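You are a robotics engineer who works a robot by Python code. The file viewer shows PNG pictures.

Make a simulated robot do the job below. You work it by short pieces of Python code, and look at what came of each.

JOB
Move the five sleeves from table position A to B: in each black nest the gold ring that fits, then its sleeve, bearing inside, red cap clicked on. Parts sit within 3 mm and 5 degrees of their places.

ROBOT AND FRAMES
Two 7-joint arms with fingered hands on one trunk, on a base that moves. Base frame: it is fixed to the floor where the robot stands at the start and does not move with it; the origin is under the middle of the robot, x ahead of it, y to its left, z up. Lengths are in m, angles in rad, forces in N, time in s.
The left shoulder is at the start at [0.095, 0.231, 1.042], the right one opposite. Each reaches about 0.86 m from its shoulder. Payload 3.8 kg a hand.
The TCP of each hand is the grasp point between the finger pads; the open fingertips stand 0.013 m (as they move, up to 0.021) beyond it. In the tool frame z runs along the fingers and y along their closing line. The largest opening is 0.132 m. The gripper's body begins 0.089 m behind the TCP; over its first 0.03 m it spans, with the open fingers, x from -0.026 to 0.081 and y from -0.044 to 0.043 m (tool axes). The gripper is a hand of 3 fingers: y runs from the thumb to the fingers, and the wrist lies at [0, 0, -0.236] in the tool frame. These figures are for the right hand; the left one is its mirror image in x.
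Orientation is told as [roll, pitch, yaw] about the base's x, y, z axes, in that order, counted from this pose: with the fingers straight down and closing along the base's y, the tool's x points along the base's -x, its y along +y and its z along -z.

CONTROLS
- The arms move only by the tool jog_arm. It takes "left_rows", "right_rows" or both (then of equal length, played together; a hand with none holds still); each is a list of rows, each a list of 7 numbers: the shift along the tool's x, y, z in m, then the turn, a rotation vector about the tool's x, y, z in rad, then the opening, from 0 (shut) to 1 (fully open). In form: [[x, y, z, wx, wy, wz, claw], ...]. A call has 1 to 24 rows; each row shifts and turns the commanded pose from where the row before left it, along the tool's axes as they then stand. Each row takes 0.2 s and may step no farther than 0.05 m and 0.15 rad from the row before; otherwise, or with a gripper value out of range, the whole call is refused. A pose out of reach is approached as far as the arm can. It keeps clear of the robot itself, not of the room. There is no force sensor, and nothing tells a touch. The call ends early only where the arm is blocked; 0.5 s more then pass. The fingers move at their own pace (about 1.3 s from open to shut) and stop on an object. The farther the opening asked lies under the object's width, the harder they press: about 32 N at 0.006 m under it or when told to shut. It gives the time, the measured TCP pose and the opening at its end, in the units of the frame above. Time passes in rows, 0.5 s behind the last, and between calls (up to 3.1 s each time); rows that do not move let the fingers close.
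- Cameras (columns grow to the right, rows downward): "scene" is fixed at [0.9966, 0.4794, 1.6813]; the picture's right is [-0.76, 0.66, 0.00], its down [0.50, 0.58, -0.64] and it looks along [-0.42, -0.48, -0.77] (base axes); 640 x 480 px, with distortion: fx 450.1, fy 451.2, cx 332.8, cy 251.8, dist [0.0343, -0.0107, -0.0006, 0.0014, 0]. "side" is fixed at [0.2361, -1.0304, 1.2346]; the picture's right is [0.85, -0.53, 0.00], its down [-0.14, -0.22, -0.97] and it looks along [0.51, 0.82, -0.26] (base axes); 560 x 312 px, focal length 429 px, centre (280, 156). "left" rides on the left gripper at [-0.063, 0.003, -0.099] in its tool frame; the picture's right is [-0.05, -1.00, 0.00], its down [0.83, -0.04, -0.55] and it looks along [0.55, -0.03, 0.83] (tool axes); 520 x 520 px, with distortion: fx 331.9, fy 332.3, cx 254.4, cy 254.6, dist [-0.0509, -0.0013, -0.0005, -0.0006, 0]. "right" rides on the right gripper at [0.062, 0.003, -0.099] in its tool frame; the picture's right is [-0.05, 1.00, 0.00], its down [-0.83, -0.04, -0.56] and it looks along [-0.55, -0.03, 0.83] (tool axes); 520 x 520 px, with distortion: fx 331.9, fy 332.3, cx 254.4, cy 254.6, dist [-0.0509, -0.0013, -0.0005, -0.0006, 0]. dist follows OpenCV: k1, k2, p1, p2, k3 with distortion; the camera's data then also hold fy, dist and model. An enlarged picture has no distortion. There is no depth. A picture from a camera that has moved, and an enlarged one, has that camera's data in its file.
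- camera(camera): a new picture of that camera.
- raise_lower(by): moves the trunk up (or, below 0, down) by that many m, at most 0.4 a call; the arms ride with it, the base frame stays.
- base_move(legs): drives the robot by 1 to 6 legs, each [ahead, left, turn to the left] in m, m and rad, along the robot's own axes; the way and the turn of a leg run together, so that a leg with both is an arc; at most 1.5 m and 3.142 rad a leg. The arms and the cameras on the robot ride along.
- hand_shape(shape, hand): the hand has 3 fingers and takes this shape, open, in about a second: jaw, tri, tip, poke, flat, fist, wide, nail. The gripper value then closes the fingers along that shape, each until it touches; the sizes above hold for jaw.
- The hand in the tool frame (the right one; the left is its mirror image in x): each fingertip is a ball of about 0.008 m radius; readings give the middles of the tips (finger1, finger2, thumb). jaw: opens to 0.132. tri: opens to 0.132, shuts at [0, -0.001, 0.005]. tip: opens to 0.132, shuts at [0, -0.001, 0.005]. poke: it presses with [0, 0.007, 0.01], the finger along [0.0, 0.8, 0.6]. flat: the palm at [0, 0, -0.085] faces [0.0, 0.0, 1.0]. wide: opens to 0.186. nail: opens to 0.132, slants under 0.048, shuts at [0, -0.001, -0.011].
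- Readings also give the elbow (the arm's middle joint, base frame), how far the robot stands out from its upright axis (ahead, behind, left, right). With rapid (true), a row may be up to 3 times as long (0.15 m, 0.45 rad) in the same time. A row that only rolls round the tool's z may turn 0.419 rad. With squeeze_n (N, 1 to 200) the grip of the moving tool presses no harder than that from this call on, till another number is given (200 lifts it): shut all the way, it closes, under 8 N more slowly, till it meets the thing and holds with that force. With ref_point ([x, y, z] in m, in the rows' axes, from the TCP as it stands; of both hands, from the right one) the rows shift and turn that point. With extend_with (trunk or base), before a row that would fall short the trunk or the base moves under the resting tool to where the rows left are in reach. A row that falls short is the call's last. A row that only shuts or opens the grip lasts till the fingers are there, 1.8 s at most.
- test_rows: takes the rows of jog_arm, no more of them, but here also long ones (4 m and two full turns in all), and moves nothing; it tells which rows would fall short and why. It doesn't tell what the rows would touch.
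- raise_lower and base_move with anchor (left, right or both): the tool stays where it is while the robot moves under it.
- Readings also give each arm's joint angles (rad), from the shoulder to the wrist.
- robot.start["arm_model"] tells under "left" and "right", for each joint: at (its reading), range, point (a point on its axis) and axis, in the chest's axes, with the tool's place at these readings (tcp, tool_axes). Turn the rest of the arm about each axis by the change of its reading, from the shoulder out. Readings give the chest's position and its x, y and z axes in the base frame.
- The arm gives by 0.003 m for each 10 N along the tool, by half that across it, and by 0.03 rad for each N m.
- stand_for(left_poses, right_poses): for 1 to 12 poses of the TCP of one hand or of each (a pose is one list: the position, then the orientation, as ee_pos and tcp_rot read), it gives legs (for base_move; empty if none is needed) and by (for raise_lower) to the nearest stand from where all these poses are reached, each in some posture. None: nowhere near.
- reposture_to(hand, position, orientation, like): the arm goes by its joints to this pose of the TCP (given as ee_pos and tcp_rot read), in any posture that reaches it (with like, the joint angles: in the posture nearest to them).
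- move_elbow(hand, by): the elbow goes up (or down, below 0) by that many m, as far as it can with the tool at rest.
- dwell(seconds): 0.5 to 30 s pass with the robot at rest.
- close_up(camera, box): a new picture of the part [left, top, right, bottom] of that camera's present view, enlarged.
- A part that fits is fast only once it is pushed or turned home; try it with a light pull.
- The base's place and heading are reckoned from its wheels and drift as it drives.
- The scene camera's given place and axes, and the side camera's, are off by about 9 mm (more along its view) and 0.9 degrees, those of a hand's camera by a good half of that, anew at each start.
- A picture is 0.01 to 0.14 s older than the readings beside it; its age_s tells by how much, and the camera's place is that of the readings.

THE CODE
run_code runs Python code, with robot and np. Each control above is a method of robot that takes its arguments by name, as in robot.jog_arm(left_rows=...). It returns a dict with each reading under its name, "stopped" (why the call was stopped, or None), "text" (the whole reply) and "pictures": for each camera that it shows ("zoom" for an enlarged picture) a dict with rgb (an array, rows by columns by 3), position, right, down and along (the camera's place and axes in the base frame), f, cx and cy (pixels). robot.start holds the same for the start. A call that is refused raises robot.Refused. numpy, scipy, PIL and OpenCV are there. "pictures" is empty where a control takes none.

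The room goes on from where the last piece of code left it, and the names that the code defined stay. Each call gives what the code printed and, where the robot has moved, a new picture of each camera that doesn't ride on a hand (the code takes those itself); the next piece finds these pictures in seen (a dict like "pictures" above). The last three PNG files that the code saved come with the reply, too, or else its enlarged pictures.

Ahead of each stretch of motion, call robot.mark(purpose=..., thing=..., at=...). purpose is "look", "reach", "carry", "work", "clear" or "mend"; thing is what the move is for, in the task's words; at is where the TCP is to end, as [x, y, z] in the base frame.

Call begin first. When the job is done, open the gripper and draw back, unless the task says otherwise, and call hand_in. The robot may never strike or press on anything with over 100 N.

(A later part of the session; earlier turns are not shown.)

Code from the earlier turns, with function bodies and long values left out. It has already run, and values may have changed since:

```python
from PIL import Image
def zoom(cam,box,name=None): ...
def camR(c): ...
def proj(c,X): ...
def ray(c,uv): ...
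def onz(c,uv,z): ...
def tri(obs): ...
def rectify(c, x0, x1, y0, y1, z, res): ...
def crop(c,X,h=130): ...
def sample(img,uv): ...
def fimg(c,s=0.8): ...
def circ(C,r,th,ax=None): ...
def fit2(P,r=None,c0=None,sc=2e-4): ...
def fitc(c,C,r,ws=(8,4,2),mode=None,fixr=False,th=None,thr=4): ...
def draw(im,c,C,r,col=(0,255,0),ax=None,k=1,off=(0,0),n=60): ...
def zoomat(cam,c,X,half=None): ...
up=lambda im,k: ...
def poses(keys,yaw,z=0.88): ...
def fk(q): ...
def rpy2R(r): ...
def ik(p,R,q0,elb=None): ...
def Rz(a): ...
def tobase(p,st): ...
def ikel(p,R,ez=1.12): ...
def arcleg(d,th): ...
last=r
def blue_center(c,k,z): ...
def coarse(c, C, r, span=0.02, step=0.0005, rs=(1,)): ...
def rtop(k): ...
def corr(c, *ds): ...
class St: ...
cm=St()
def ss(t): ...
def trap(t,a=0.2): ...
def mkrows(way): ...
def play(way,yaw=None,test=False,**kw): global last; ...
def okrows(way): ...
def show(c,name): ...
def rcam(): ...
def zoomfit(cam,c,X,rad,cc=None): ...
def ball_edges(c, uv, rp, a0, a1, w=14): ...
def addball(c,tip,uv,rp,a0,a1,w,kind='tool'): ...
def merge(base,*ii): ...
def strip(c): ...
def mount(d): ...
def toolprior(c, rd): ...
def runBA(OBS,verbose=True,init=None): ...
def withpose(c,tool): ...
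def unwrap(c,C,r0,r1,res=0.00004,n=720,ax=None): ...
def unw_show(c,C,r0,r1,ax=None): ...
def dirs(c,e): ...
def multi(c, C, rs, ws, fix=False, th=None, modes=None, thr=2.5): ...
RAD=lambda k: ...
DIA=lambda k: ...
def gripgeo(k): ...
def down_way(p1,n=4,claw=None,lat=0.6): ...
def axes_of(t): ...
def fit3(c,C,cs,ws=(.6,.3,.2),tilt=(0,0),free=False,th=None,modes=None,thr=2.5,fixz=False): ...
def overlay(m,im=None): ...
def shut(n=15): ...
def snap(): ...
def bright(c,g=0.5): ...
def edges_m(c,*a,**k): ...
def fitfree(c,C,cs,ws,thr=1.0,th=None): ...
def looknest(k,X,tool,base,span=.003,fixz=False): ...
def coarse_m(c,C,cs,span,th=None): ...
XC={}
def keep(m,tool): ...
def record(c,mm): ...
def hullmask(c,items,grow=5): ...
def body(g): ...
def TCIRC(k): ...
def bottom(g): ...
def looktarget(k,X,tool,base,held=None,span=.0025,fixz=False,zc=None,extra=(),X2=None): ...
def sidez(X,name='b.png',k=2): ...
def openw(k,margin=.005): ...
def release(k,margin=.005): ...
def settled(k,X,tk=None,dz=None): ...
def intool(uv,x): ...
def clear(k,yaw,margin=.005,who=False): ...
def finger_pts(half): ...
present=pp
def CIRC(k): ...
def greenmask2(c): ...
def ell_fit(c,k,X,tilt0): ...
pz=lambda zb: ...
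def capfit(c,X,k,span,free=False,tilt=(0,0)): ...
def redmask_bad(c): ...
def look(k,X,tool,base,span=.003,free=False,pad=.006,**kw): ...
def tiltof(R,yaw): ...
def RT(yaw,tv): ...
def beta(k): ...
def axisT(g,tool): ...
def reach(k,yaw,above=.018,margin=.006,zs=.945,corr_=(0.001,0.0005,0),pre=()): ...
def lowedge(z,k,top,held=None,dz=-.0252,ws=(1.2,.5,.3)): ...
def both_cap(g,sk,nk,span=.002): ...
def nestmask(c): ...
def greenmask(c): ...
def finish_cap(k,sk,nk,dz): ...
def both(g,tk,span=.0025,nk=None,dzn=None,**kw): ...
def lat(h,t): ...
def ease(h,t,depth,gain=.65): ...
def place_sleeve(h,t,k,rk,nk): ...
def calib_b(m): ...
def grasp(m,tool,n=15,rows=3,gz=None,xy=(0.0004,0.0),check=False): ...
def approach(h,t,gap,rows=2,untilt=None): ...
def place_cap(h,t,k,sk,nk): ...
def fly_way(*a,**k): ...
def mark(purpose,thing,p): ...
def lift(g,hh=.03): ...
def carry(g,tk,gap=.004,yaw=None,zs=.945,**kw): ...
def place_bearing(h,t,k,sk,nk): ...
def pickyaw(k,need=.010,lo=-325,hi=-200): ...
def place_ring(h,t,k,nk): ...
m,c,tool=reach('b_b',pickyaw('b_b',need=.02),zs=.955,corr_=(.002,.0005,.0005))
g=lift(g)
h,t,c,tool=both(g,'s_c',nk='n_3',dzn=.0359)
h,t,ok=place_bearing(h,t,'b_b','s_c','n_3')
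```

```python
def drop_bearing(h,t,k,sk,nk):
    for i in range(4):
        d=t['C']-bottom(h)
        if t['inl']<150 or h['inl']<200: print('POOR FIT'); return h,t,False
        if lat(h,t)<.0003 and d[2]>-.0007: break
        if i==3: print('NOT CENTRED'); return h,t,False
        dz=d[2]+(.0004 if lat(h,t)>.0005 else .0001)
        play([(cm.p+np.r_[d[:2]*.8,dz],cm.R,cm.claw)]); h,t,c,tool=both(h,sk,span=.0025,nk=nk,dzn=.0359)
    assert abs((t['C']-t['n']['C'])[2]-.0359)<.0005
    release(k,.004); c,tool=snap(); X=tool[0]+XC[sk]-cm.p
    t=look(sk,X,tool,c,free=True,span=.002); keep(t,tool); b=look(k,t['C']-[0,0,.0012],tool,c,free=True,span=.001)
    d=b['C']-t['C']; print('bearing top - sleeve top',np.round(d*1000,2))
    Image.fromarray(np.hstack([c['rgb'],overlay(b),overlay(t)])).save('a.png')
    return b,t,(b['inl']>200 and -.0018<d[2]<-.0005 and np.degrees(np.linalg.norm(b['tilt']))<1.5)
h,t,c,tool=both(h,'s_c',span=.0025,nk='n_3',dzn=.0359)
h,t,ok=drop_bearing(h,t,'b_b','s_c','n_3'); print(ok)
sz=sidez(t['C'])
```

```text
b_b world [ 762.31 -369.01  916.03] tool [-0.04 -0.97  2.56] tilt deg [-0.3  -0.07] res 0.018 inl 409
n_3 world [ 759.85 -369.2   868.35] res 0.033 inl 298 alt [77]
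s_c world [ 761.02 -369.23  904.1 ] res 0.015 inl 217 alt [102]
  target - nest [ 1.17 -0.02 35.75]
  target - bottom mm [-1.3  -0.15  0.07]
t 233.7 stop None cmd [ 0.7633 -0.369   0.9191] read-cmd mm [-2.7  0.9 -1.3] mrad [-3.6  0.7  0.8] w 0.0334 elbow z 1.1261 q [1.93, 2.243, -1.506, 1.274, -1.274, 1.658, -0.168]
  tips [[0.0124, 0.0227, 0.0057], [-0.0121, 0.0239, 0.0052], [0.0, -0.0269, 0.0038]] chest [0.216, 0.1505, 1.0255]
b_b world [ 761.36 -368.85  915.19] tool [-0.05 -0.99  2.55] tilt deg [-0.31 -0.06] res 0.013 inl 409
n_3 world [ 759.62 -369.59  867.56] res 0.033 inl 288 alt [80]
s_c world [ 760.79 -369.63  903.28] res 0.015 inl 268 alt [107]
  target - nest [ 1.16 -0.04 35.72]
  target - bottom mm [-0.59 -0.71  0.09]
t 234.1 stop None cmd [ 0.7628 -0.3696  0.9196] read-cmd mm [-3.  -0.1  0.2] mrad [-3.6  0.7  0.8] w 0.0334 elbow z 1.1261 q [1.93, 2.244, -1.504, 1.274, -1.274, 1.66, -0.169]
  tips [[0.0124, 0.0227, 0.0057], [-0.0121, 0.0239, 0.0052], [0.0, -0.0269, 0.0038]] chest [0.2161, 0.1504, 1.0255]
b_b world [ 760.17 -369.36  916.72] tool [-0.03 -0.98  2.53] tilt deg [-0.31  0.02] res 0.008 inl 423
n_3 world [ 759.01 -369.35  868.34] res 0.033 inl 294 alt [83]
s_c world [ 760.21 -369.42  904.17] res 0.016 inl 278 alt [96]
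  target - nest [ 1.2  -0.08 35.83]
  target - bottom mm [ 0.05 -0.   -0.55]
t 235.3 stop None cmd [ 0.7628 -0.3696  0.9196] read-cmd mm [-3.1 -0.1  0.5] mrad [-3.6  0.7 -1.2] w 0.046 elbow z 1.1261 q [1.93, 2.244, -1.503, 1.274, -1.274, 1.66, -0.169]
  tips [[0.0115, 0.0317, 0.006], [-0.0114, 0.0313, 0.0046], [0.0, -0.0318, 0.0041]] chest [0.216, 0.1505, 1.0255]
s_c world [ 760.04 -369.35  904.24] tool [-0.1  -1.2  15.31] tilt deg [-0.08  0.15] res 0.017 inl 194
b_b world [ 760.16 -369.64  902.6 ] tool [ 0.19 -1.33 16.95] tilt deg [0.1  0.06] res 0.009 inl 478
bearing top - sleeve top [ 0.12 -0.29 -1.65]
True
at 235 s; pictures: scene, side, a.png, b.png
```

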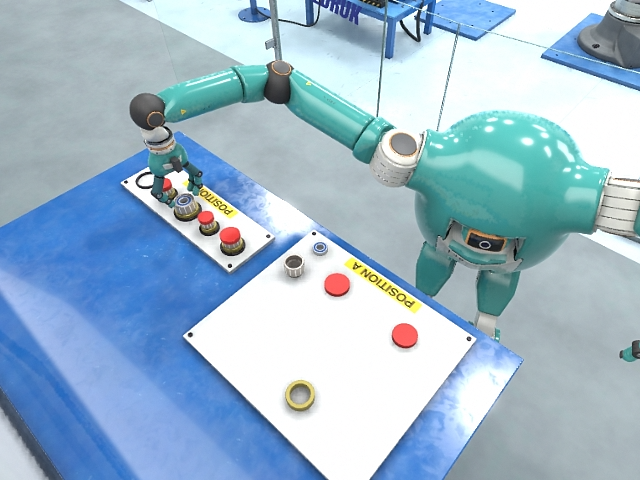

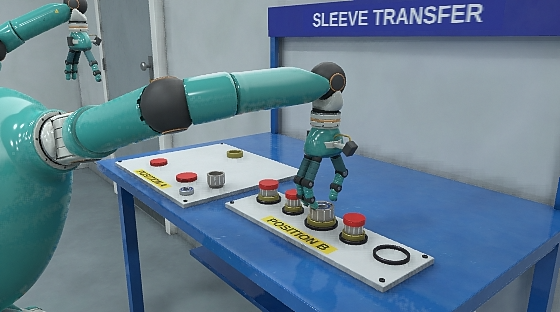

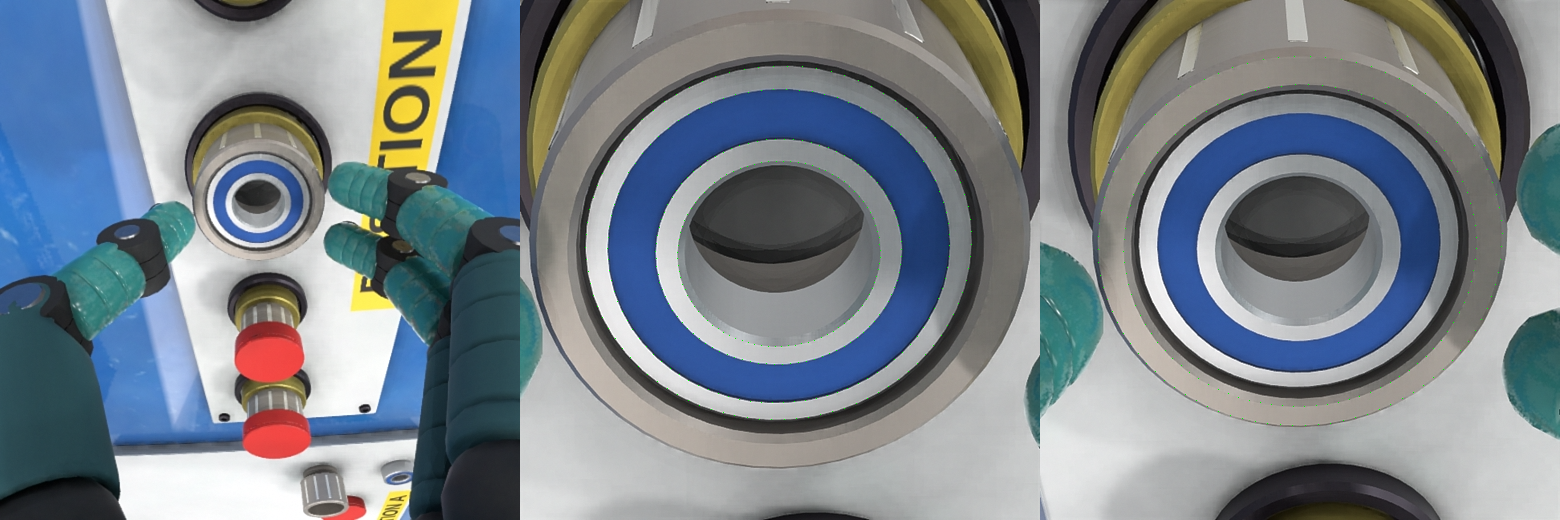

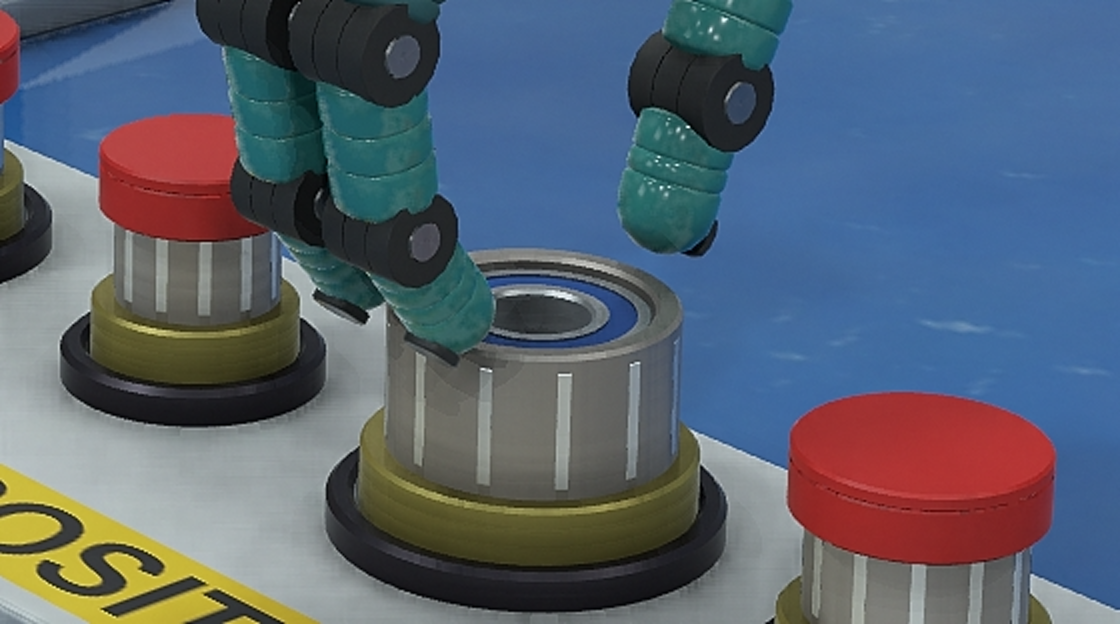

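```python
_both_cap=both_cap
def both_cap(g,sk,nk,span=.002): return _both_cap(g,sk,nk,max(span,.003))
_both=both
def both(g,tk,span=.0025,nk=None,dzn=None,**kw): return _both(g,tk,max(span,.0025),nk,dzn,**kw)
m,c,tool=reach('c_a',pickyaw('c_a',need=.015),zs=.955,corr_=(.002,.0004,.0005))
assert m['inl']>150
g=grasp(m,tool,n=20,check=True,gz=.0020,xy=(.0004,0))
assert g['inl']>130 and np.degrees(np.linalg.norm(g['tilt']))<2.5
g=lift(g,.035)
assert carry(g,'s_c',gap=.004,zs=.95,h0=.7,nu=2.5)
h,t,c,tool=both_cap(g,'s_c','n_3')
sz=sidez(t['C'])
```

```text
yaw -265 (np.float64(0.06269298080204652), 'b_a')
t 238.9 stop None cmd [0.6232 0.0549 0.8945] read-cmd mm [-3.3  0.7 -0.7] mrad [-0.8 -1.5 -2.2] w 0.0668 elbow z 1.1051 q [1.916, 1.733, -1.038, 2.353, -1.192, 1.613, 1.468]
  tips [[0.0124, 0.0403, 0.0062], [-0.0128, 0.0407, 0.0044], [-0.0003, -0.0426, 0.0036]] chest [0.216, 0.1505, 1.0256]
c_a world [622.17  54.76 874.17] tool [ 0.94 -1.9  19.52] tilt deg [0. 0.] res 0.029 inl 234
  map err [0.95 0.29 0.78] cmd-frame err [ 3.65 -0.38  1.55]
t 239.8 stop None cmd [0.6249 0.0545 0.8769] read-cmd mm [-2.9  0.7 -1.5] mrad [-2.3  2.4 -2.2] w 0.0668 elbow z 1.1067 q [1.876, 1.735, -1.056, 2.368, -1.237, 1.573, 1.466]
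  tips [[0.0124, 0.0403, 0.0062], [-0.0128, 0.0407, 0.0044], [-0.0003, -0.0426, 0.0036]] chest [0.216, 0.1505, 1.0256]
c_a world [622.2   55.14 873.15] tool [ 0.37 -0.56  2.48] tilt deg [0. 0.] res 0.029 inl 230
t 241.3 stop None cmd [0.6249 0.0545 0.8769] read-cmd mm [-2.7  0.6 -1.5] mrad [-1.8 -1.6 -1.2] w 0.049 elbow z 1.1067 q [1.876, 1.735, -1.056, 2.368, -1.237, 1.573, 1.466]
  tips [[0.0118, 0.0321, 0.0056], [-0.0123, 0.0317, 0.0052], [-0.0002, -0.034, 0.005]] chest [0.216, 0.1505, 1.0256]
c_a world [621.99  55.54 873.55] tool [-0.17 -0.2   2.09] tilt deg [-0.34 -0.18] res 0.029 inl 200
t 242.4 stop None cmd [0.6249 0.0545 0.9119] read-cmd mm [-2.3  0.7  1.3] mrad [-0.8 -1.5 -1.2] w 0.0488 elbow z 1.1156 q [2.039, 1.742, -1.103, 2.325, -1.143, 1.648, 1.452]
  tips [[0.0118, 0.0321, 0.0056], [-0.0123, 0.0317, 0.0052], [-0.0002, -0.034, 0.005]] chest [0.2164, 0.1506, 1.0236]
c_a world [622.84  54.76 910.42] tool [-0.05 -0.17  2.17] tilt deg [-0.09 -0.07] res 0.028 inl 210
  lift slip [0.12 0.03 0.08]
t 245.8 stop None cmd [ 0.7635 -0.3695  0.9224] read-cmd mm [-4.4  1.3  0.8] mrad [-1.5  0.4 -0.2] w 0.0478 elbow z 1.1283 q [1.908, 2.248, -1.478, 1.272, -1.264, 1.663, -0.169]
  tips [[0.0122, 0.0311, 0.0053], [-0.0123, 0.0317, 0.0052], [-0.0002, -0.0326, 0.0038]] chest [0.2156, 0.1502, 1.0268]
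c_a world [ 758.94 -368.09  920.6 ] tool [-0.12 -0.16  2.15] tilt deg [-0.02 -0.06] res 0.030 inl 175
n_3 world [ 758.99 -369.25  867.77] res 0.032 inl 295 alt [68]
s_c - nest [ 0.98 -0.04 35.8 ] res 0.026 inl 99
  target - bottom mm [ 1.02 -1.19 -5.03]
at 246 s; pictures: scene, side, a.png, b.png
```

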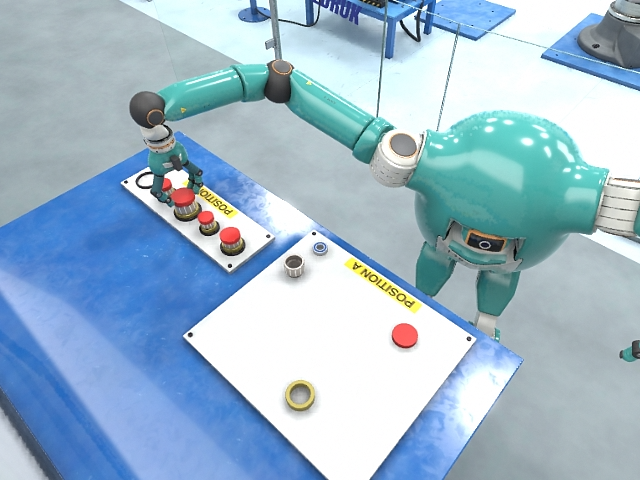

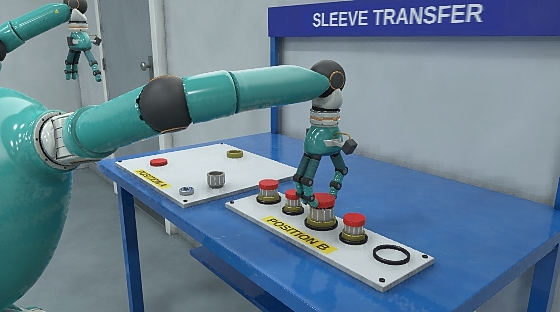

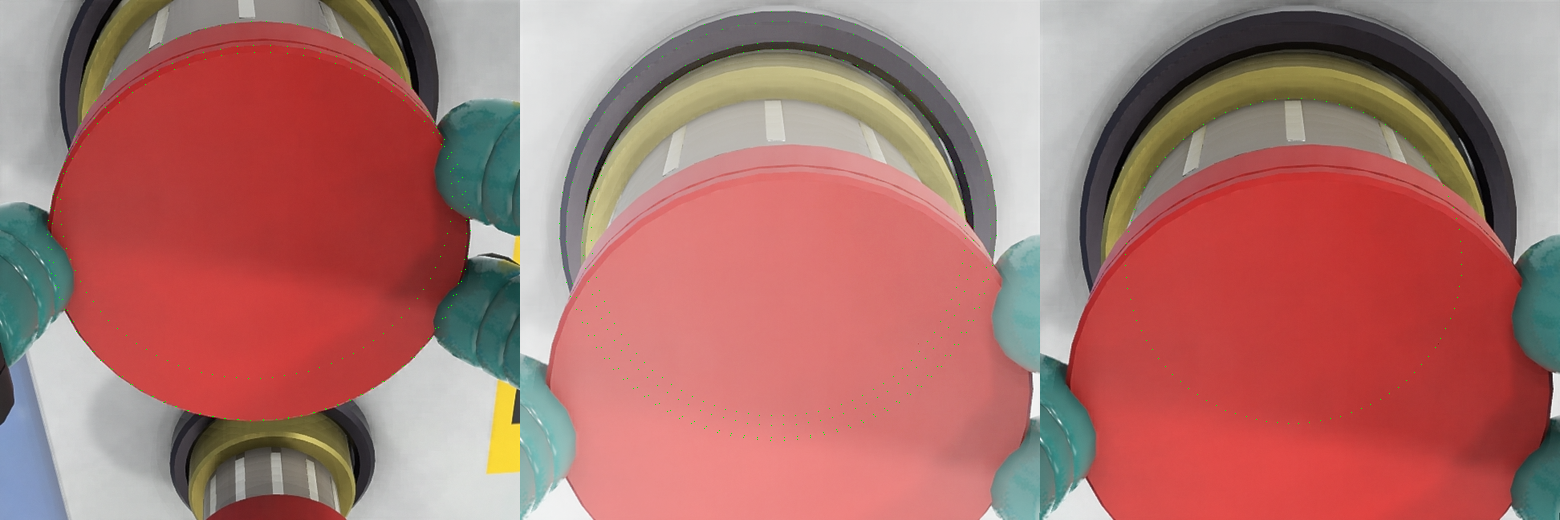

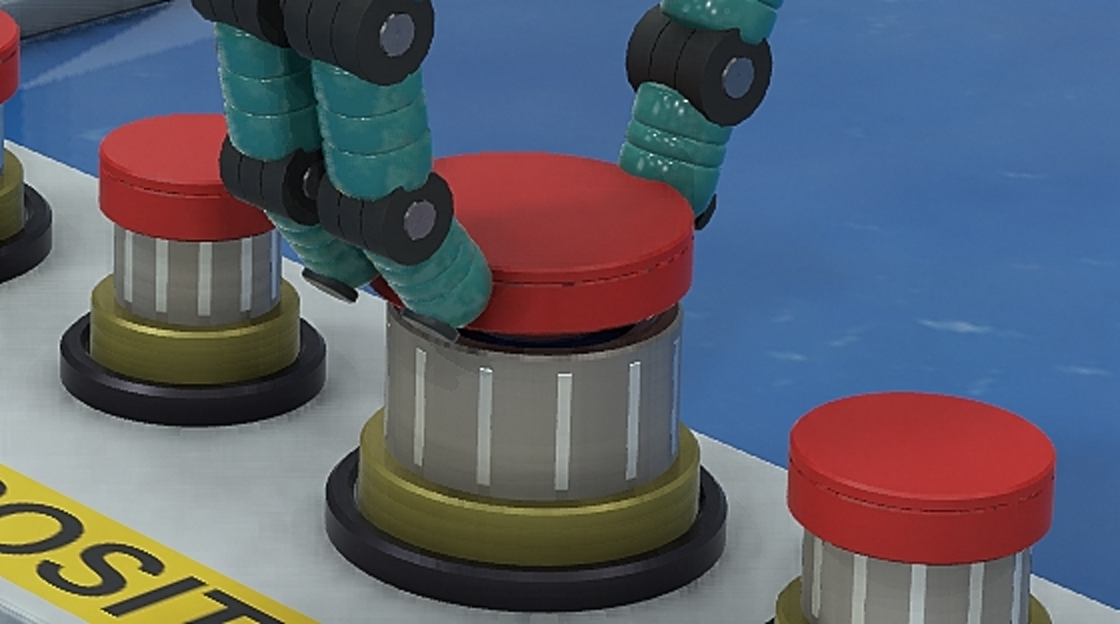

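```python
play(down_way(cm.p+[.0002,-.0008,-.0041],2,lat=.5))
h,t,c,tool=both_cap(h,'s_c','n_3')
def place_cap(h,t,k,sk,nk):
    if lat(h,t)>.00055 or np.degrees(np.linalg.norm(h['tilt']))>1:
        approach(h,t,.0004); h,t,c,tool=both_cap(h,sk,nk)
    if lat(h,t)>.0007 or h['inl']<130 or t['n']['inl']<200: print('NOT CENTRED'); return h,t,False
    T0=h['T'].copy(); ease(h,t,.0035); h,t,c,tool=both_cap(h,sk,nk); print('  slip',np.round((h['T']-T0)*1000,2))
    d=t['C']-bottom(h)
    if d[2]<.002 or np.degrees(np.linalg.norm(h['tilt']))>2: print('NOT ON'); return h,t,False
    XC[sk]=cm.p+tool[1]@t['T']
    ps=cm.p+[0,0,d[2]-.009]; mark('work','red cap',ps)
    play([(ps+[0,0,z],cm.R,0.0) for z in (.002,-.001,-.004,-.0068)])
    h,t,c,tool=both_cap(h,sk,nk); print('  pressed: cap top - nest top',np.round((h['C']-t['n']['C'])*1000,2)); sidez(t['C'],'c.png')
    mark('work','red cap',ps+[0,0,.004])
    play([(ps+[0,0,z],cm.R,0.0) for z in (-.002,.002,.0042)])
    h,t,c,tool=both_cap(h,sk,nk); print('  pulled: cap top - nest top',np.round((h['C']-t['n']['C'])*1000,2)); sidez(t['C'],'b.png')
    return h,t,True
h,t,ok=place_cap(h,t,'c_a','s_c','n_3'); print(ok)
```

```text
t 246.5 stop None cmd [ 0.7637 -0.3703  0.9183] read-cmd mm [-4.7  1.7 -0.7] mrad [-1.5  0.4 -1.2] w 0.0476 elbow z 1.1283 q [1.906, 2.248, -1.492, 1.278, -1.258, 1.648, -0.171]
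  tips [[0.0122, 0.0311, 0.0053], [-0.0123, 0.0317, 0.0052], [-0.0002, -0.0326, 0.0038]] chest [0.2157, 0.1502, 1.0268]
c_a world [ 759.25 -368.76  915.77] tool [ 0.02 -0.07  2.16] tilt deg [0.05 0.  ] res 0.029 inl 172
n_3 world [ 759.02 -369.45  867.88] res 0.033 inl 293 alt [77]
s_c - nest [ 0.99 -0.03 35.8 ] res 0.008 inl 90
  target - bottom mm [ 0.76 -0.73 -0.09]
t 247.0 stop None cmd [ 0.7643 -0.3709  0.9186] read-cmd mm [-4.4  1.5  0.2] mrad [-2.3 -1.7  0.8] w 0.0475 elbow z 1.1283 q [1.904, 2.246, -1.491, 1.271, -1.258, 1.649, -0.176]
  tips [[0.0122, 0.0311, 0.0053], [-0.0123, 0.0317, 0.0052], [-0.0002, -0.0326, 0.0038]] chest [0.2157, 0.1502, 1.0268]
c_a world [ 759.25 -369.86  915.9 ] tool [ 0.12 -0.    2.18] tilt deg [-0.03 -0.16] res 0.030 inl 164
n_3 world [ 758.9  -369.17  867.03] res 0.033 inl 282 alt [78]
s_c - nest [ 0.96 -0.02 35.8 ] res 0.028 inl 74
  target - bottom mm [ 0.58  0.67 -1.06]
NOT CENTRED
False
at 247 s; pictures: scene, side, a.png
```

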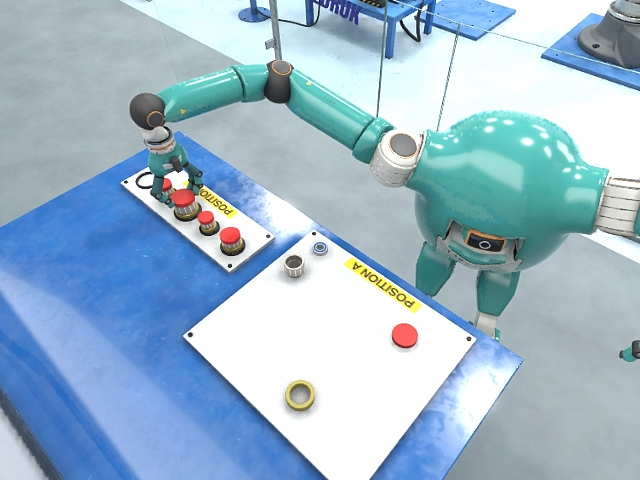

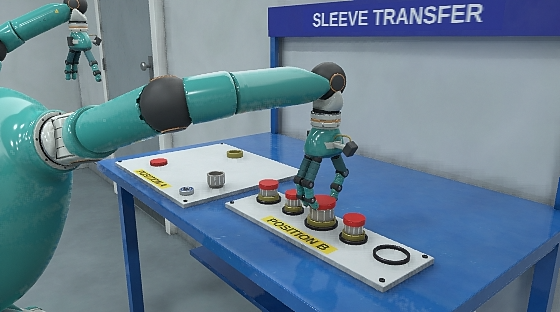

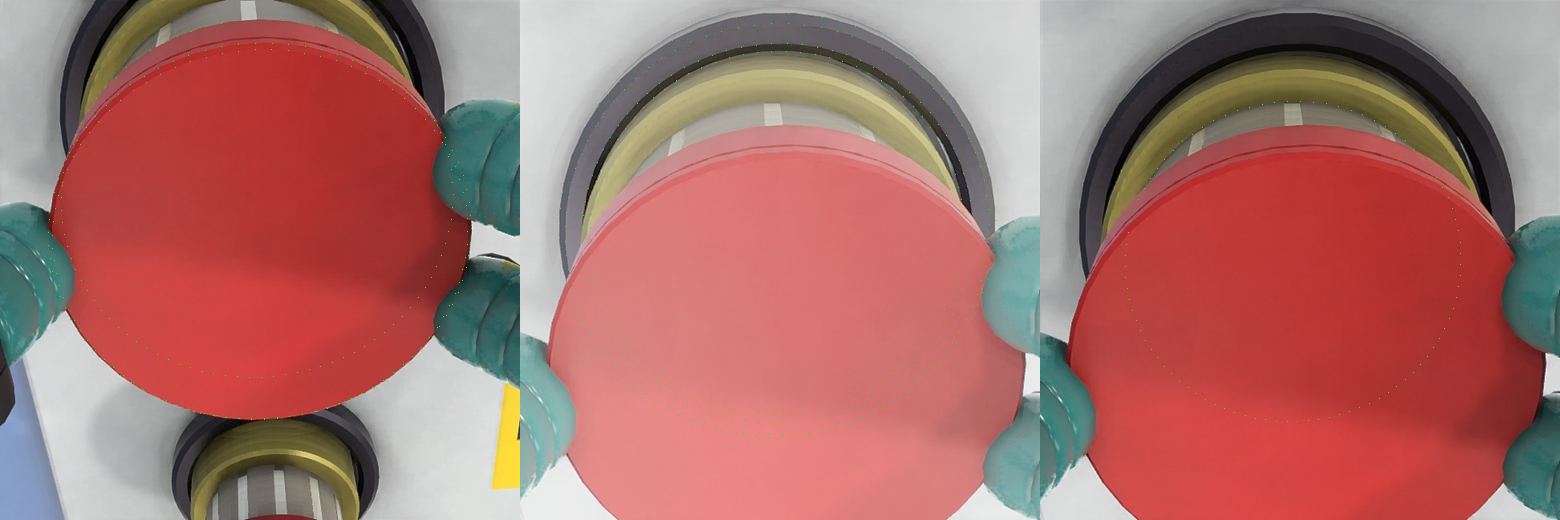

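```python
d=t['C']-bottom(h)
play([(cm.p+np.r_[d[0]*.75,d[1]*.65,-.0005],cm.R,cm.claw)]); h,t,c,tool=both_cap(h,'s_c','n_3')
if lat(h,t)<.00055:
    h,t,ok=place_cap(h,t,'c_a','s_c','n_3'); print(ok)
```

```text
t 247.5 stop None cmd [ 0.7648 -0.3704  0.9181] read-cmd mm [-4.4  1.6 -0.5] mrad [-2.3 -1.7  0.8] w 0.0475 elbow z 1.1279 q [1.904, 2.246, -1.492, 1.272, -1.257, 1.648, -0.175]
  tips [[0.0122, 0.0311, 0.0053], [-0.0123, 0.0317, 0.0052], [-0.0002, -0.0326, 0.0038]] chest [0.2156, 0.1502, 1.0268]
c_a world [ 760.39 -369.54  914.74] tool [0.13 0.01 2.18] tilt deg [ 0.02 -0.24] res 0.030 inl 167
n_3 world [ 759.71 -369.33  866.78] res 0.032 inl 285 alt [66]
s_c - nest [ 0.96 -0.04 35.8 ] res 0.010 inl 78
  target - bottom mm [ 0.23  0.16 -0.17]
t 248.4 stop None cmd [ 0.7649 -0.3703  0.9145] read-cmd mm [-5.3  0.1 -1.2] mrad [-0.3 -1.5  0.8] w 0.0475 elbow z 1.1278 q [1.901, 2.243, -1.504, 1.271, -1.251, 1.635, -0.176]
  tips [[0.0123, 0.0295, 0.0051], [-0.0123, 0.0317, 0.0052], [-0.0002, -0.0326, 0.0038]] chest [0.2156, 0.1503, 1.0268]
c_a world [ 759.86 -370.16  911.62] tool [0.13 0.17 2.09] tilt deg [0.66 0.05] res 0.026 inl 165
n_3 world [ 758.46 -369.41  867.31] res 0.033 inl 276 alt [77]
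s_c - nest [ 1.15 -0.24 35.8 ] res 0.023 inl 61
  target - bottom mm [-0.24  0.36  3.5 ]
  slip [-0.01  0.16 -0.09]
t 249.5 stop None cmd [ 0.7649 -0.3703  0.9022] read-cmd mm [-4.4  2.9  5.4] mrad [-0.9 -4.6 -3.2] w 0.0477 elbow z 1.1278 q [1.895, 2.244, -1.525, 1.281, -1.241, 1.604, -0.176]
  tips [[0.0123, 0.0295, 0.0051], [-0.0123, 0.0317, 0.0052], [-0.0002, -0.0326, 0.0038]] chest [0.2152, 0.1507, 1.0259]
c_a world [ 760.48 -368.88  907.14] tool [0.23 0.27 0.3 ] tilt deg [ 0.06 -0.07] res 0.029 inl 160
n_3 world [ 760.19 -369.43  872.07] res 0.063 inl 107 alt [102]
s_c - nest [ 0.42 -0.32 35.8 ] res 0.017 inl 33
  target - bottom mm [ 0.12 -0.88 12.73]
  pressed: cap top - nest top [ 0.29  0.55 35.07]
t 250.3 stop None cmd [ 0.7649 -0.3703  0.9132] read-cmd mm [-3.6  0.6 -1.7] mrad [-2.7  1.2 -1.2] w 0.0477 elbow z 1.1246 q [1.93, 2.243, -1.524, 1.274, -1.264, 1.637, -0.173]
  tips [[0.0123, 0.0295, 0.0051], [-0.0123, 0.0317, 0.0052], [-0.0002, -0.0326, 0.0038]] chest [0.2155, 0.151, 1.025]
c_a world [ 761.21 -370.01  909.72] tool [0.24 0.19 1.76] tilt deg [1.05 0.56] res 0.029 inl 152
n_3 world [ 759.54 -369.06  867.79] res 0.033 inl 276 alt [92]
s_c - nest [ 1.33  0.15 35.8 ] res 0.023 inl 19
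  target - bottom mm [-0.22  0.89  5.86]
  pulled: cap top - nest top [ 1.67 -0.96 41.93]
True
at 250 s; pictures: scene, side, c.png, a.png, b.png
```

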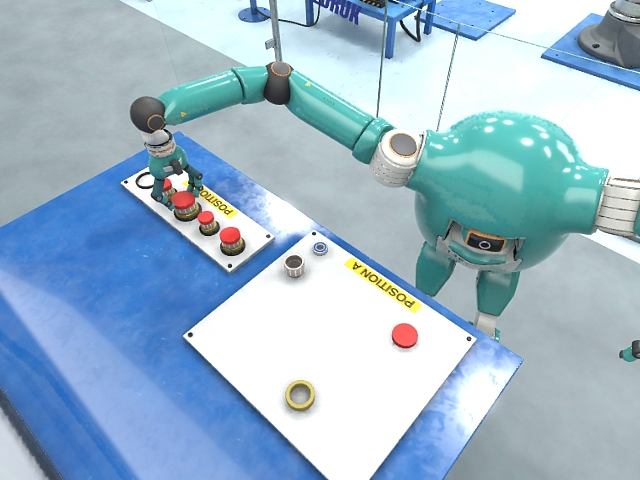

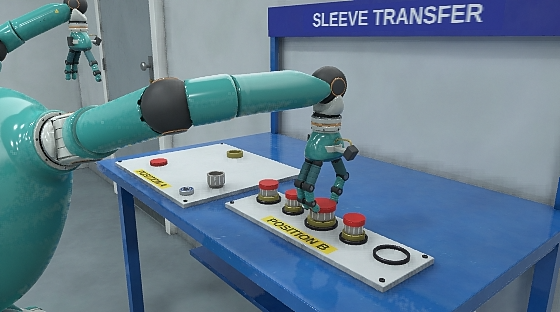

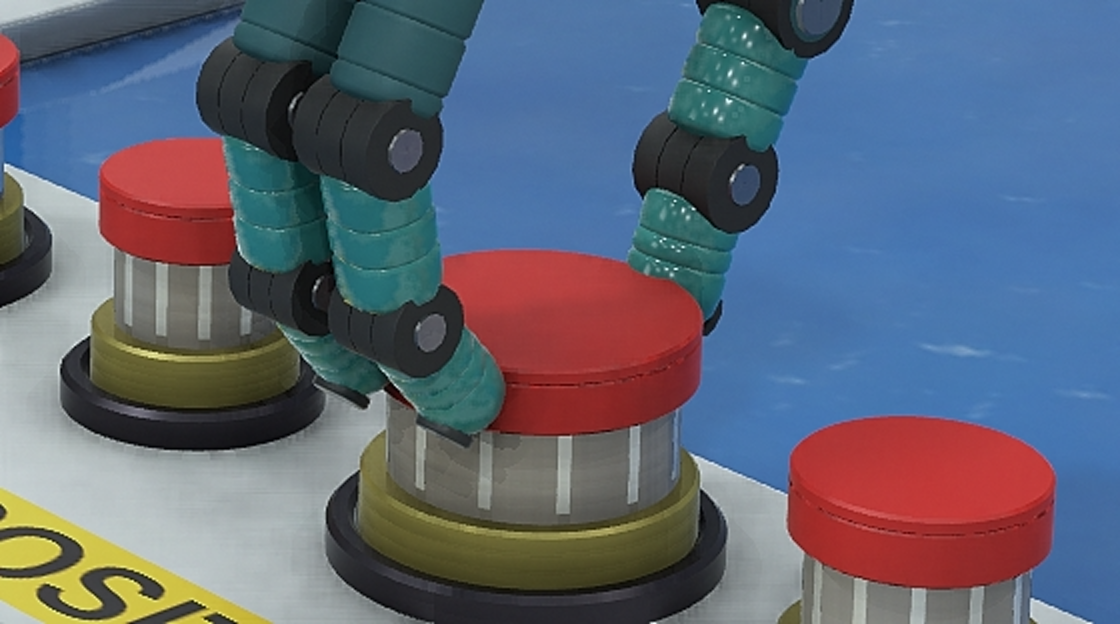

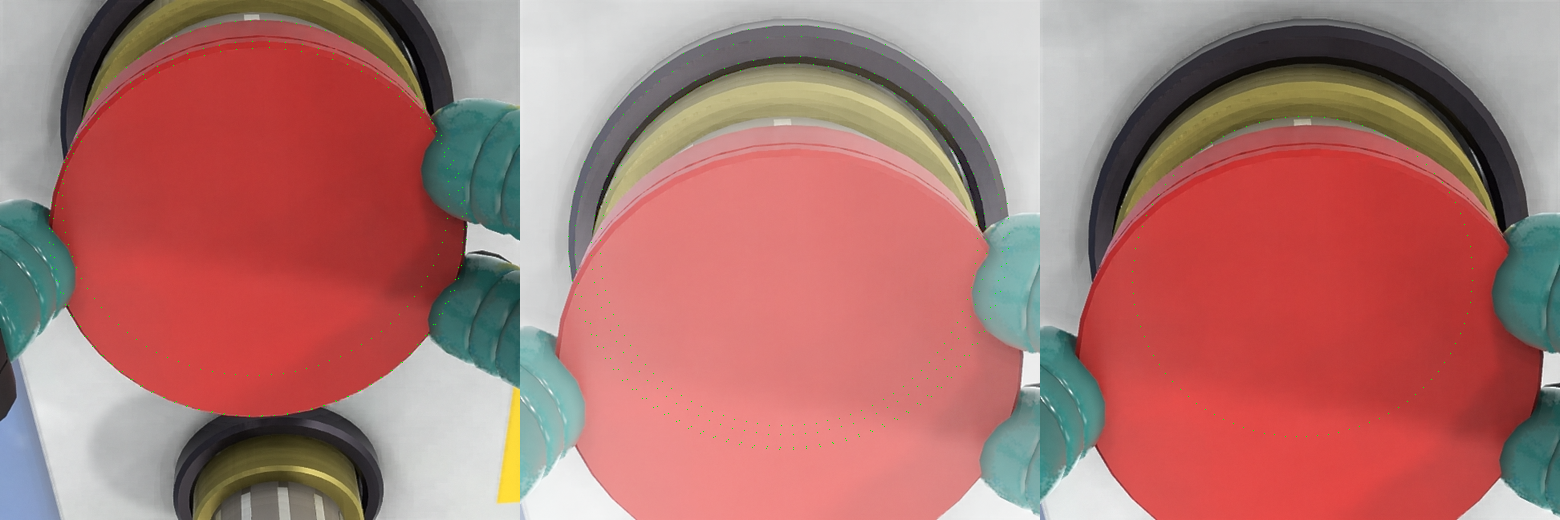

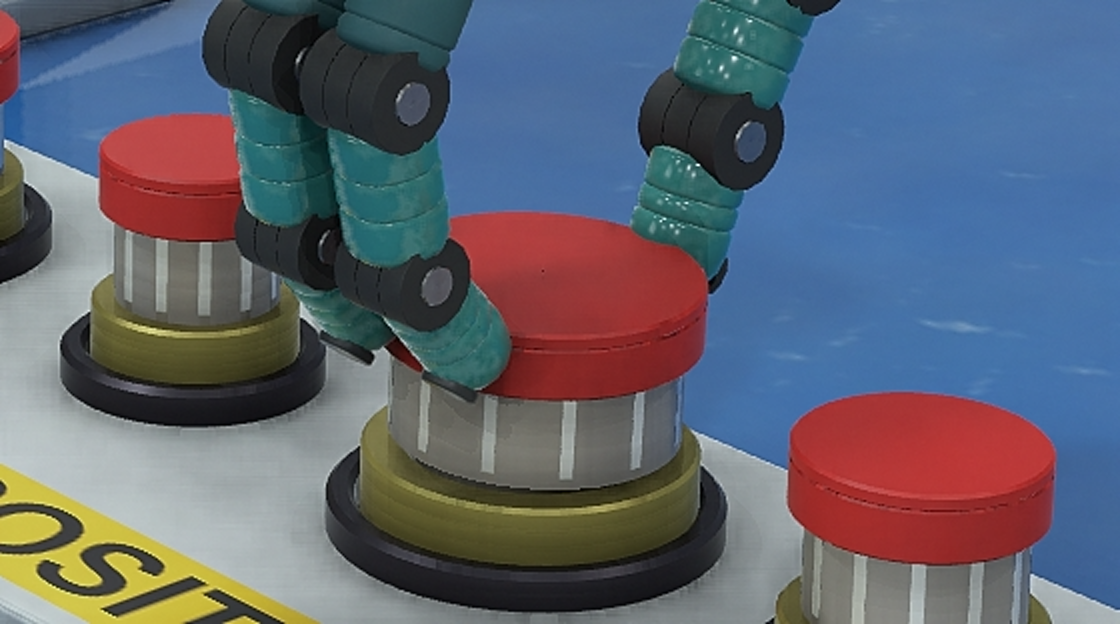

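```python
import inspect
cm_p0=cm.p.copy()
mark('carry','sleeve with its red cap',cm.p+[-.0007,.0004,-.003])
play([(cm_p0+[-.0006,.0004,-.0016],cm.R,0.0),(cm_p0+[-.0007,.0004,-.0030],cm.R,0.0)])
k,sk,nk='c_a','s_c','n_3'
release(k)
c,tool=snap(); X=tool[0]+XC[sk]-cm.p
s=look(k,X+[0,0,.003],tool,c,free=True,span=.001)
n=looktarget(nk,X-[0,0,.0358],tool,c,held=s,span=.002,extra=[[(X,RAD(sk)+.002,None),(X-[0,0,.026],RAD(sk)+.001,None)]])
print('cap top - nest top',np.round((s['C']-n['C'])*1000,2)); sidez(X)
```

```text
t 251.2 stop None cmd [ 0.7642 -0.3699  0.9102] read-cmd mm [-3.7  0.  -0.1] mrad [-1.3 -1.6 -1.2] w 0.0476 elbow z 1.1238 q [1.929, 2.246, -1.529, 1.281, -1.262, 1.628, -0.171]
  tips [[0.0123, 0.0295, 0.0051], [-0.0123, 0.0317, 0.0052], [-0.0002, -0.0326, 0.0038]] chest [0.2155, 0.1511, 1.0251]
t 252.3 stop None cmd [ 0.7642 -0.3699  0.9102] read-cmd mm [-3.4  1.5 -0.4] mrad [-1.3 -1.6 -1.2] w 0.0642 elbow z 1.1238 q [1.929, 2.246, -1.527, 1.281, -1.262, 1.63, -0.171]
  tips [[0.012, 0.0394, 0.0052], [-0.0125, 0.0402, 0.0043], [0.0, -0.0412, 0.0039]] chest [0.2154, 0.1512, 1.0251]
c_a world [ 760.65 -368.92  906.39] tool [0.22 0.01 3.04] tilt deg [ 0.02 -0.03] res 0.029 inl 201
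n_3 world [ 759.44 -368.59  867.17] res 0.033 inl 285 alt [81]
cap top - nest top [ 1.21 -0.33 39.22]
at 252 s; pictures: scene, side, b.png
```

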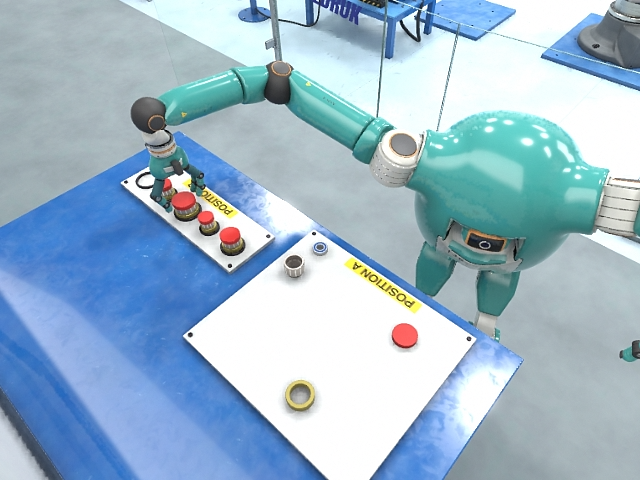

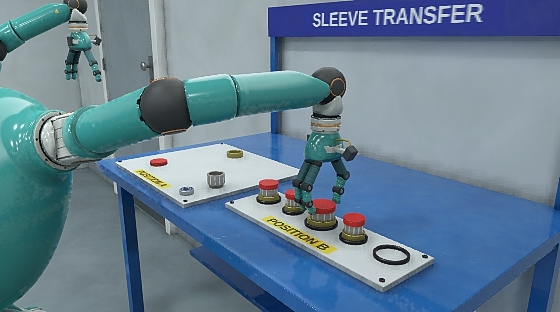

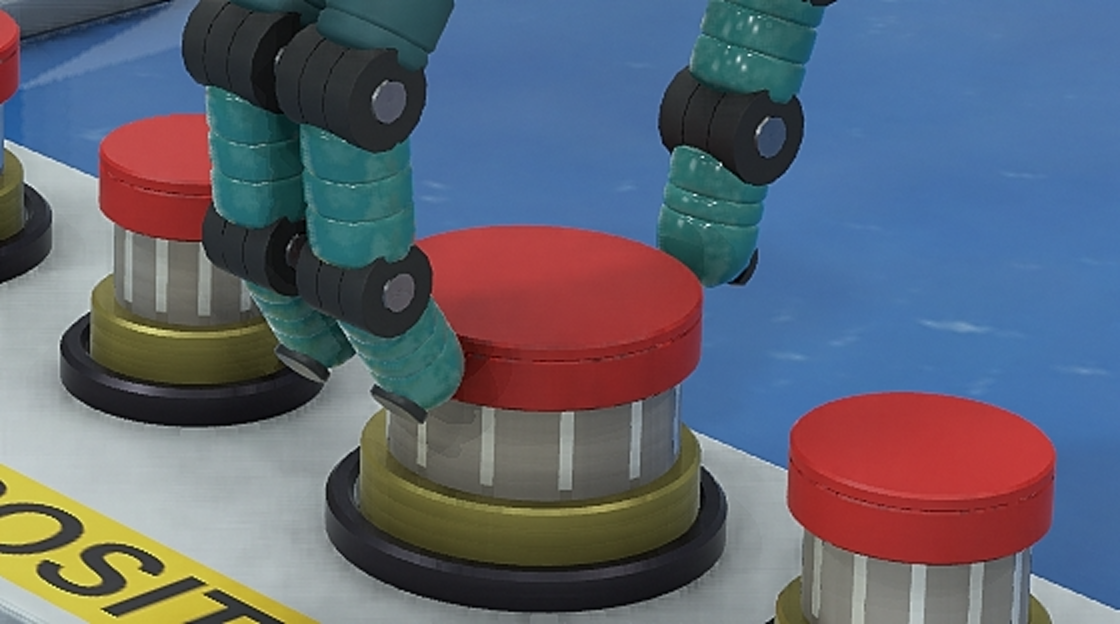

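```python
print(present)
m,c,tool=reach('r_c',pickyaw('r_c'),zs=.955,corr_=(.0015,.0003,.0005))
```

```text
{'n_1', 'n_4', 'n_2', 'n_3', 's_a', 'c_d', 'n_5', 'b_a', 'r_c'}
yaw -265 (np.float64(0.15357300704910404), 'c_d')
t 256.8 stop None cmd [0.8386 0.2013 0.8964] read-cmd mm [-1.7  1.2  2.1] mrad [-0.7 -2.4 -1.2] w 0.0646 elbow z 1.0832 q [2.094, 1.072, -1.23, 1.22, -1.457, 1.752, 0.988]
  tips [[0.012, 0.0394, 0.0052], [-0.0125, 0.0402, 0.0043], [0.0, -0.0412, 0.0039]] chest [0.2167, 0.1509, 1.0236]
r_c world [837.73 200.97 877.98] tool [ 1.04 -1.48 20.04] tilt deg [0. 0.] res 0.006 inl 193
  map err [ 0.66 -0.06  0.69] cmd-frame err [ 2.76 -0.61 -0.96]
at 257 s; pictures: scene, side, a.png
```

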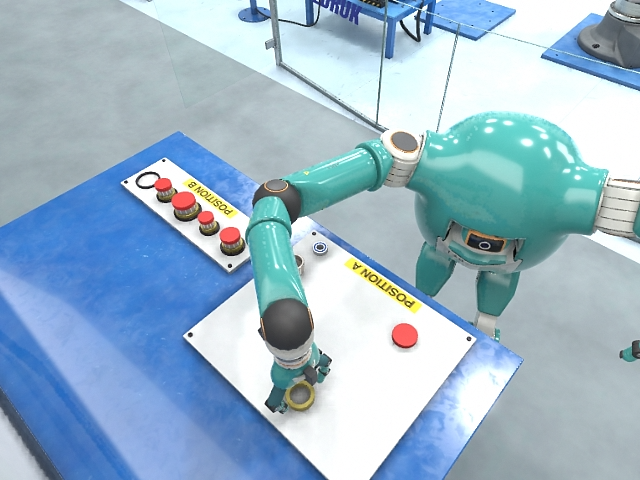

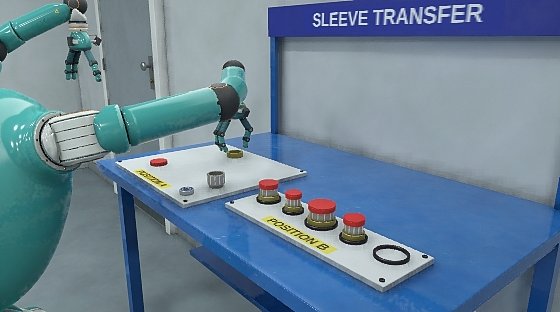

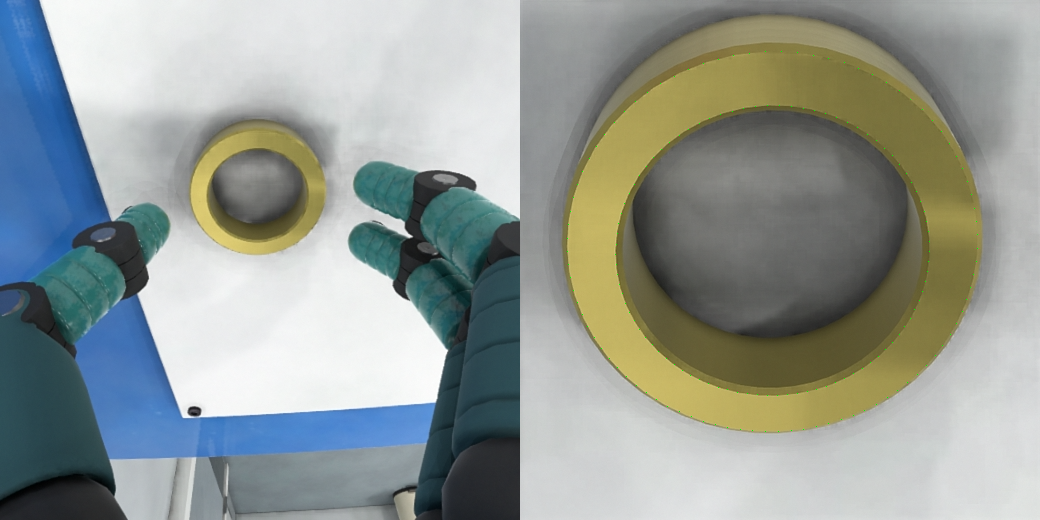

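```python
g=grasp(m,tool,n=18,check=True,gz=.0005,xy=(.0006,0)); g=lift(g)
print({k:v for k,v in last.items() if k not in('text','pictures')})
```

```text
t 257.8 stop None cmd [0.8398 0.201  0.8768] read-cmd mm [-1.7  1.9 -0. ] mrad [-1.  -0.4 -1.2] w 0.0646 elbow z 1.0715 q [2.053, 1.068, -1.248, 1.232, -1.466, 1.703, 0.99]
  tips [[0.012, 0.0394, 0.0052], [-0.0125, 0.0402, 0.0043], [0.0, -0.0412, 0.0039]] chest [0.2157, 0.1497, 1.0274]
r_c world [837.91 202.35 877.07] tool [ 0.35  0.23 -0.61] tilt deg [0. 0.] res 0.068 inl 63
t 259.6 stop None cmd [0.8396 0.2012 0.8777] read-cmd mm [-1.7  0.5 -0.2] mrad [-1.  -0.4 -1.2] w 0.0468 elbow z 1.0732 q [2.054, 1.068, -1.248, 1.232, -1.466, 1.705, 0.99]
  tips [[0.0119, 0.0322, 0.0052], [-0.0124, 0.0311, 0.0052], [0.0007, -0.0315, 0.0043]] chest [0.2157, 0.1496, 1.0274]
r_c world [837.98 200.52 877.09] tool [ 1.39  0.58 -0.4 ] tilt deg [ 0.11 -0.02] res 0.018 inl 179
t 260.6 stop None cmd [0.8396 0.2012 0.9077] read-cmd mm [0.2 1.3 0.7] mrad [ 0.2 -1.3 -2.2] w 0.0468 elbow z 1.0889 q [2.105, 1.065, -1.234, 1.197, -1.454, 1.761, 0.977]
  tips [[0.0119, 0.0322, 0.0052], [-0.0124, 0.0311, 0.0052], [0.0007, -0.0315, 0.0043]] chest [0.2156, 0.1496, 1.0274]
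r_c world [838.8  200.89 908.13] tool [ 1.44  0.59 -0.36] tilt deg [ 0.4  -0.01] res 0.010 inl 168
  lift slip [0.04 0.01 0.04]
{'stopped': None, 'time': 260.6, 'left_ee_pos': [0.4647, 0.6021, 1.1047], 'left_tcp_rot': [0.0, 0.0, 0.477], 'left_grip_width': 0.1318, 'left_shape': 'jaw', 'left_fingertips': [[-0.0119, 0.0742, 0.0048], [0.0119, 0.0737, 0.0049], [0.0001, -0.0749, 0.0044]], 'left_joint angles': [2.695, 1.422, -1.513, 1.532, -1.068, 2.005, -0.799], 'left_elbow': [0.205, 0.6538, 1.2038], 'right_ee_pos': [0.8398, 0.2025, 0.9084], 'right_tcp_rot': [0.018, 0.0, 1.696], 'right_grip_width': 0.0468, 'right_shape': 'jaw', 'right_fingertips': [[0.0119, 0.0322, 0.0052], [-0.0124, 0.0311, 0.0052], [0.0007, -0.0315, 0.0043]], 'right_joint angles': [2.105, 1.065, -1.234, 1.197, -1.454, 1.761, 0.977], 'right_elbow': [0.6828, -0.0479, 1.0889], "right joints allow a turn about the tool's z of": [1.92, -3.84], 'trunk travel left (down, up)': [-0.325, 0.157], 'robot x, y, heading': [0.1734, 0.1257, 0.477], 'stands out': [0.698, 0.283, 0.523, 0.454], 'chest position': [0.2156, 0.1496, 1.0274], 'chest axes': [[0.7635, 0.3937, -0.5119], [-0.4583, 0.8888, 0.0], [0.455, 0.2346, 0.8591]]}
at 261 s; pictures: scene, side, a.png
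```

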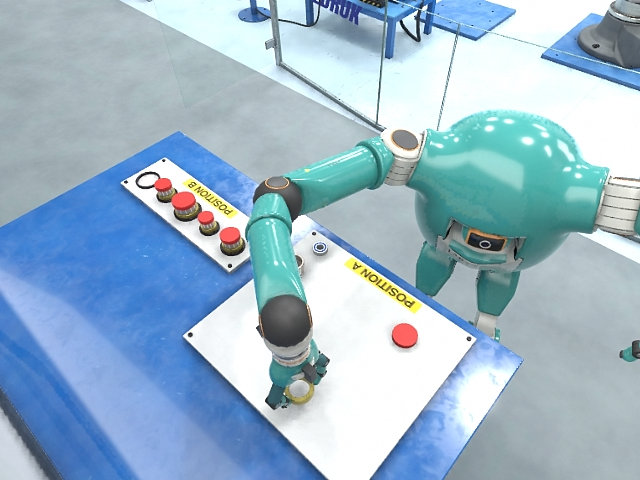

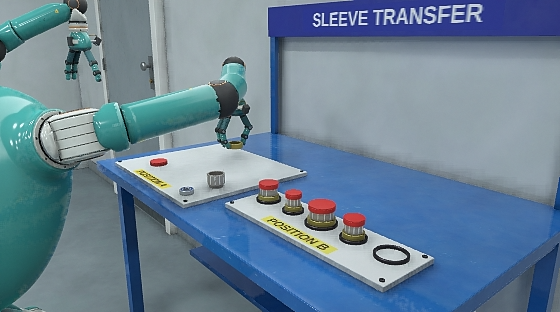

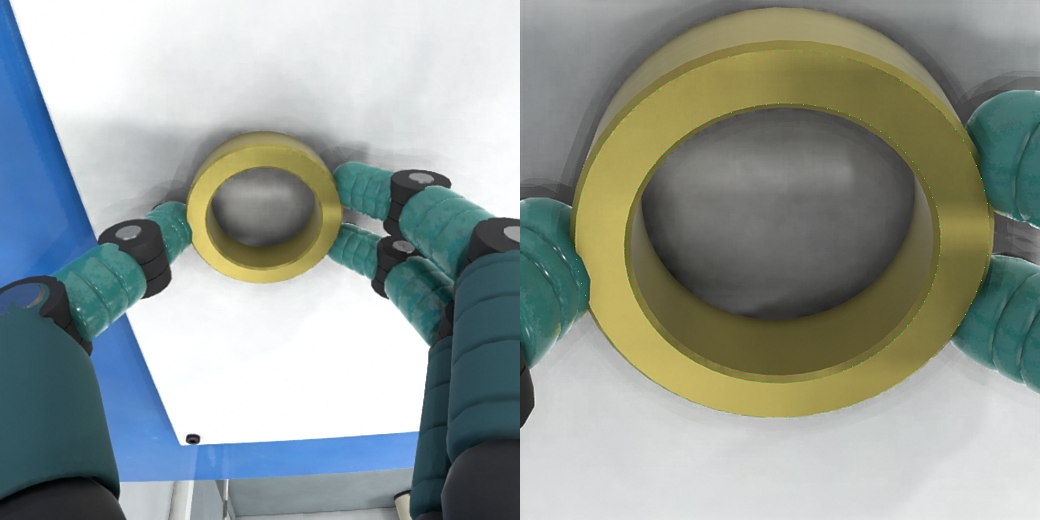

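```python
b0=np.array(last['robot x, y, heading']); rd0=last
dW=np.array([-.021,-.164]); hd=b0[2]
leg=[float(np.cos(hd)*dW[0]+np.sin(hd)*dW[1]), float(-np.sin(hd)*dW[0]+np.cos(hd)*dW[1]), 0.0]
print(leg)
mark('carry','gold ring',XC['n_5']+[0,0,.010])
r=robot.base_move(legs=[leg]); last=r
print(r['text'])
b1=np.array(r['robot x, y, heading']); print(b1-b0)
print(np.array(r['right_ee_pos'])-np.array(rd0['right_ee_pos']), np.array(r['right_tcp_rot'])-np.array(rd0['right_tcp_rot']))
```

```text
[-0.09395094475045042, -0.13605226929565642, 0.0]
time: 262.8
left_ee_pos: [0.4434, 0.4334, 1.1041]
left_tcp_rot: [0.0, 0.0, 0.477]
left_grip_width: 0.1318
left_shape: jaw
left_fingertips: [[-0.0119, 0.0742, 0.0048], [0.0119, 0.0737, 0.0049], [0.0001, -0.0749, 0.0044]]
left_joint angles: [2.695, 1.422, -1.513, 1.532, -1.068, 2.005, -0.799]
left_elbow: [0.1854, 0.4852, 1.2022]
right_ee_pos: [0.817, 0.0334, 0.908]
right_tcp_rot: [0.018, 0.003, 1.696]
right_grip_width: 0.0468
right_shape: jaw
right_fingertips: [[0.0119, 0.0322, 0.0052], [-0.0124, 0.0311, 0.0052], [0.0007, -0.0315, 0.0043]]
right_joint angles: [2.105, 1.065, -1.236, 1.201, -1.454, 1.763, 0.979]
right_elbow: [0.6612, -0.2098, 1.0874]
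trunk travel left (down, up): [-0.327, 0.154]
robot x, y, heading: [0.1492, -0.0388, 0.477]
stands out: [0.698, 0.283, 0.522, 0.455]
chest position: [0.1946, -0.0155, 1.027]
chest axes: [[0.7641, 0.3927, -0.5118], [-0.4569, 0.8895, 0.0003], [0.4554, 0.2337, 0.8591]]
[-0.0242 -0.1645  0.    ]
[-0.0228 -0.1691 -0.0004] [0.    0.003 0.   ]
at 263 s; pictures: scene, side
```

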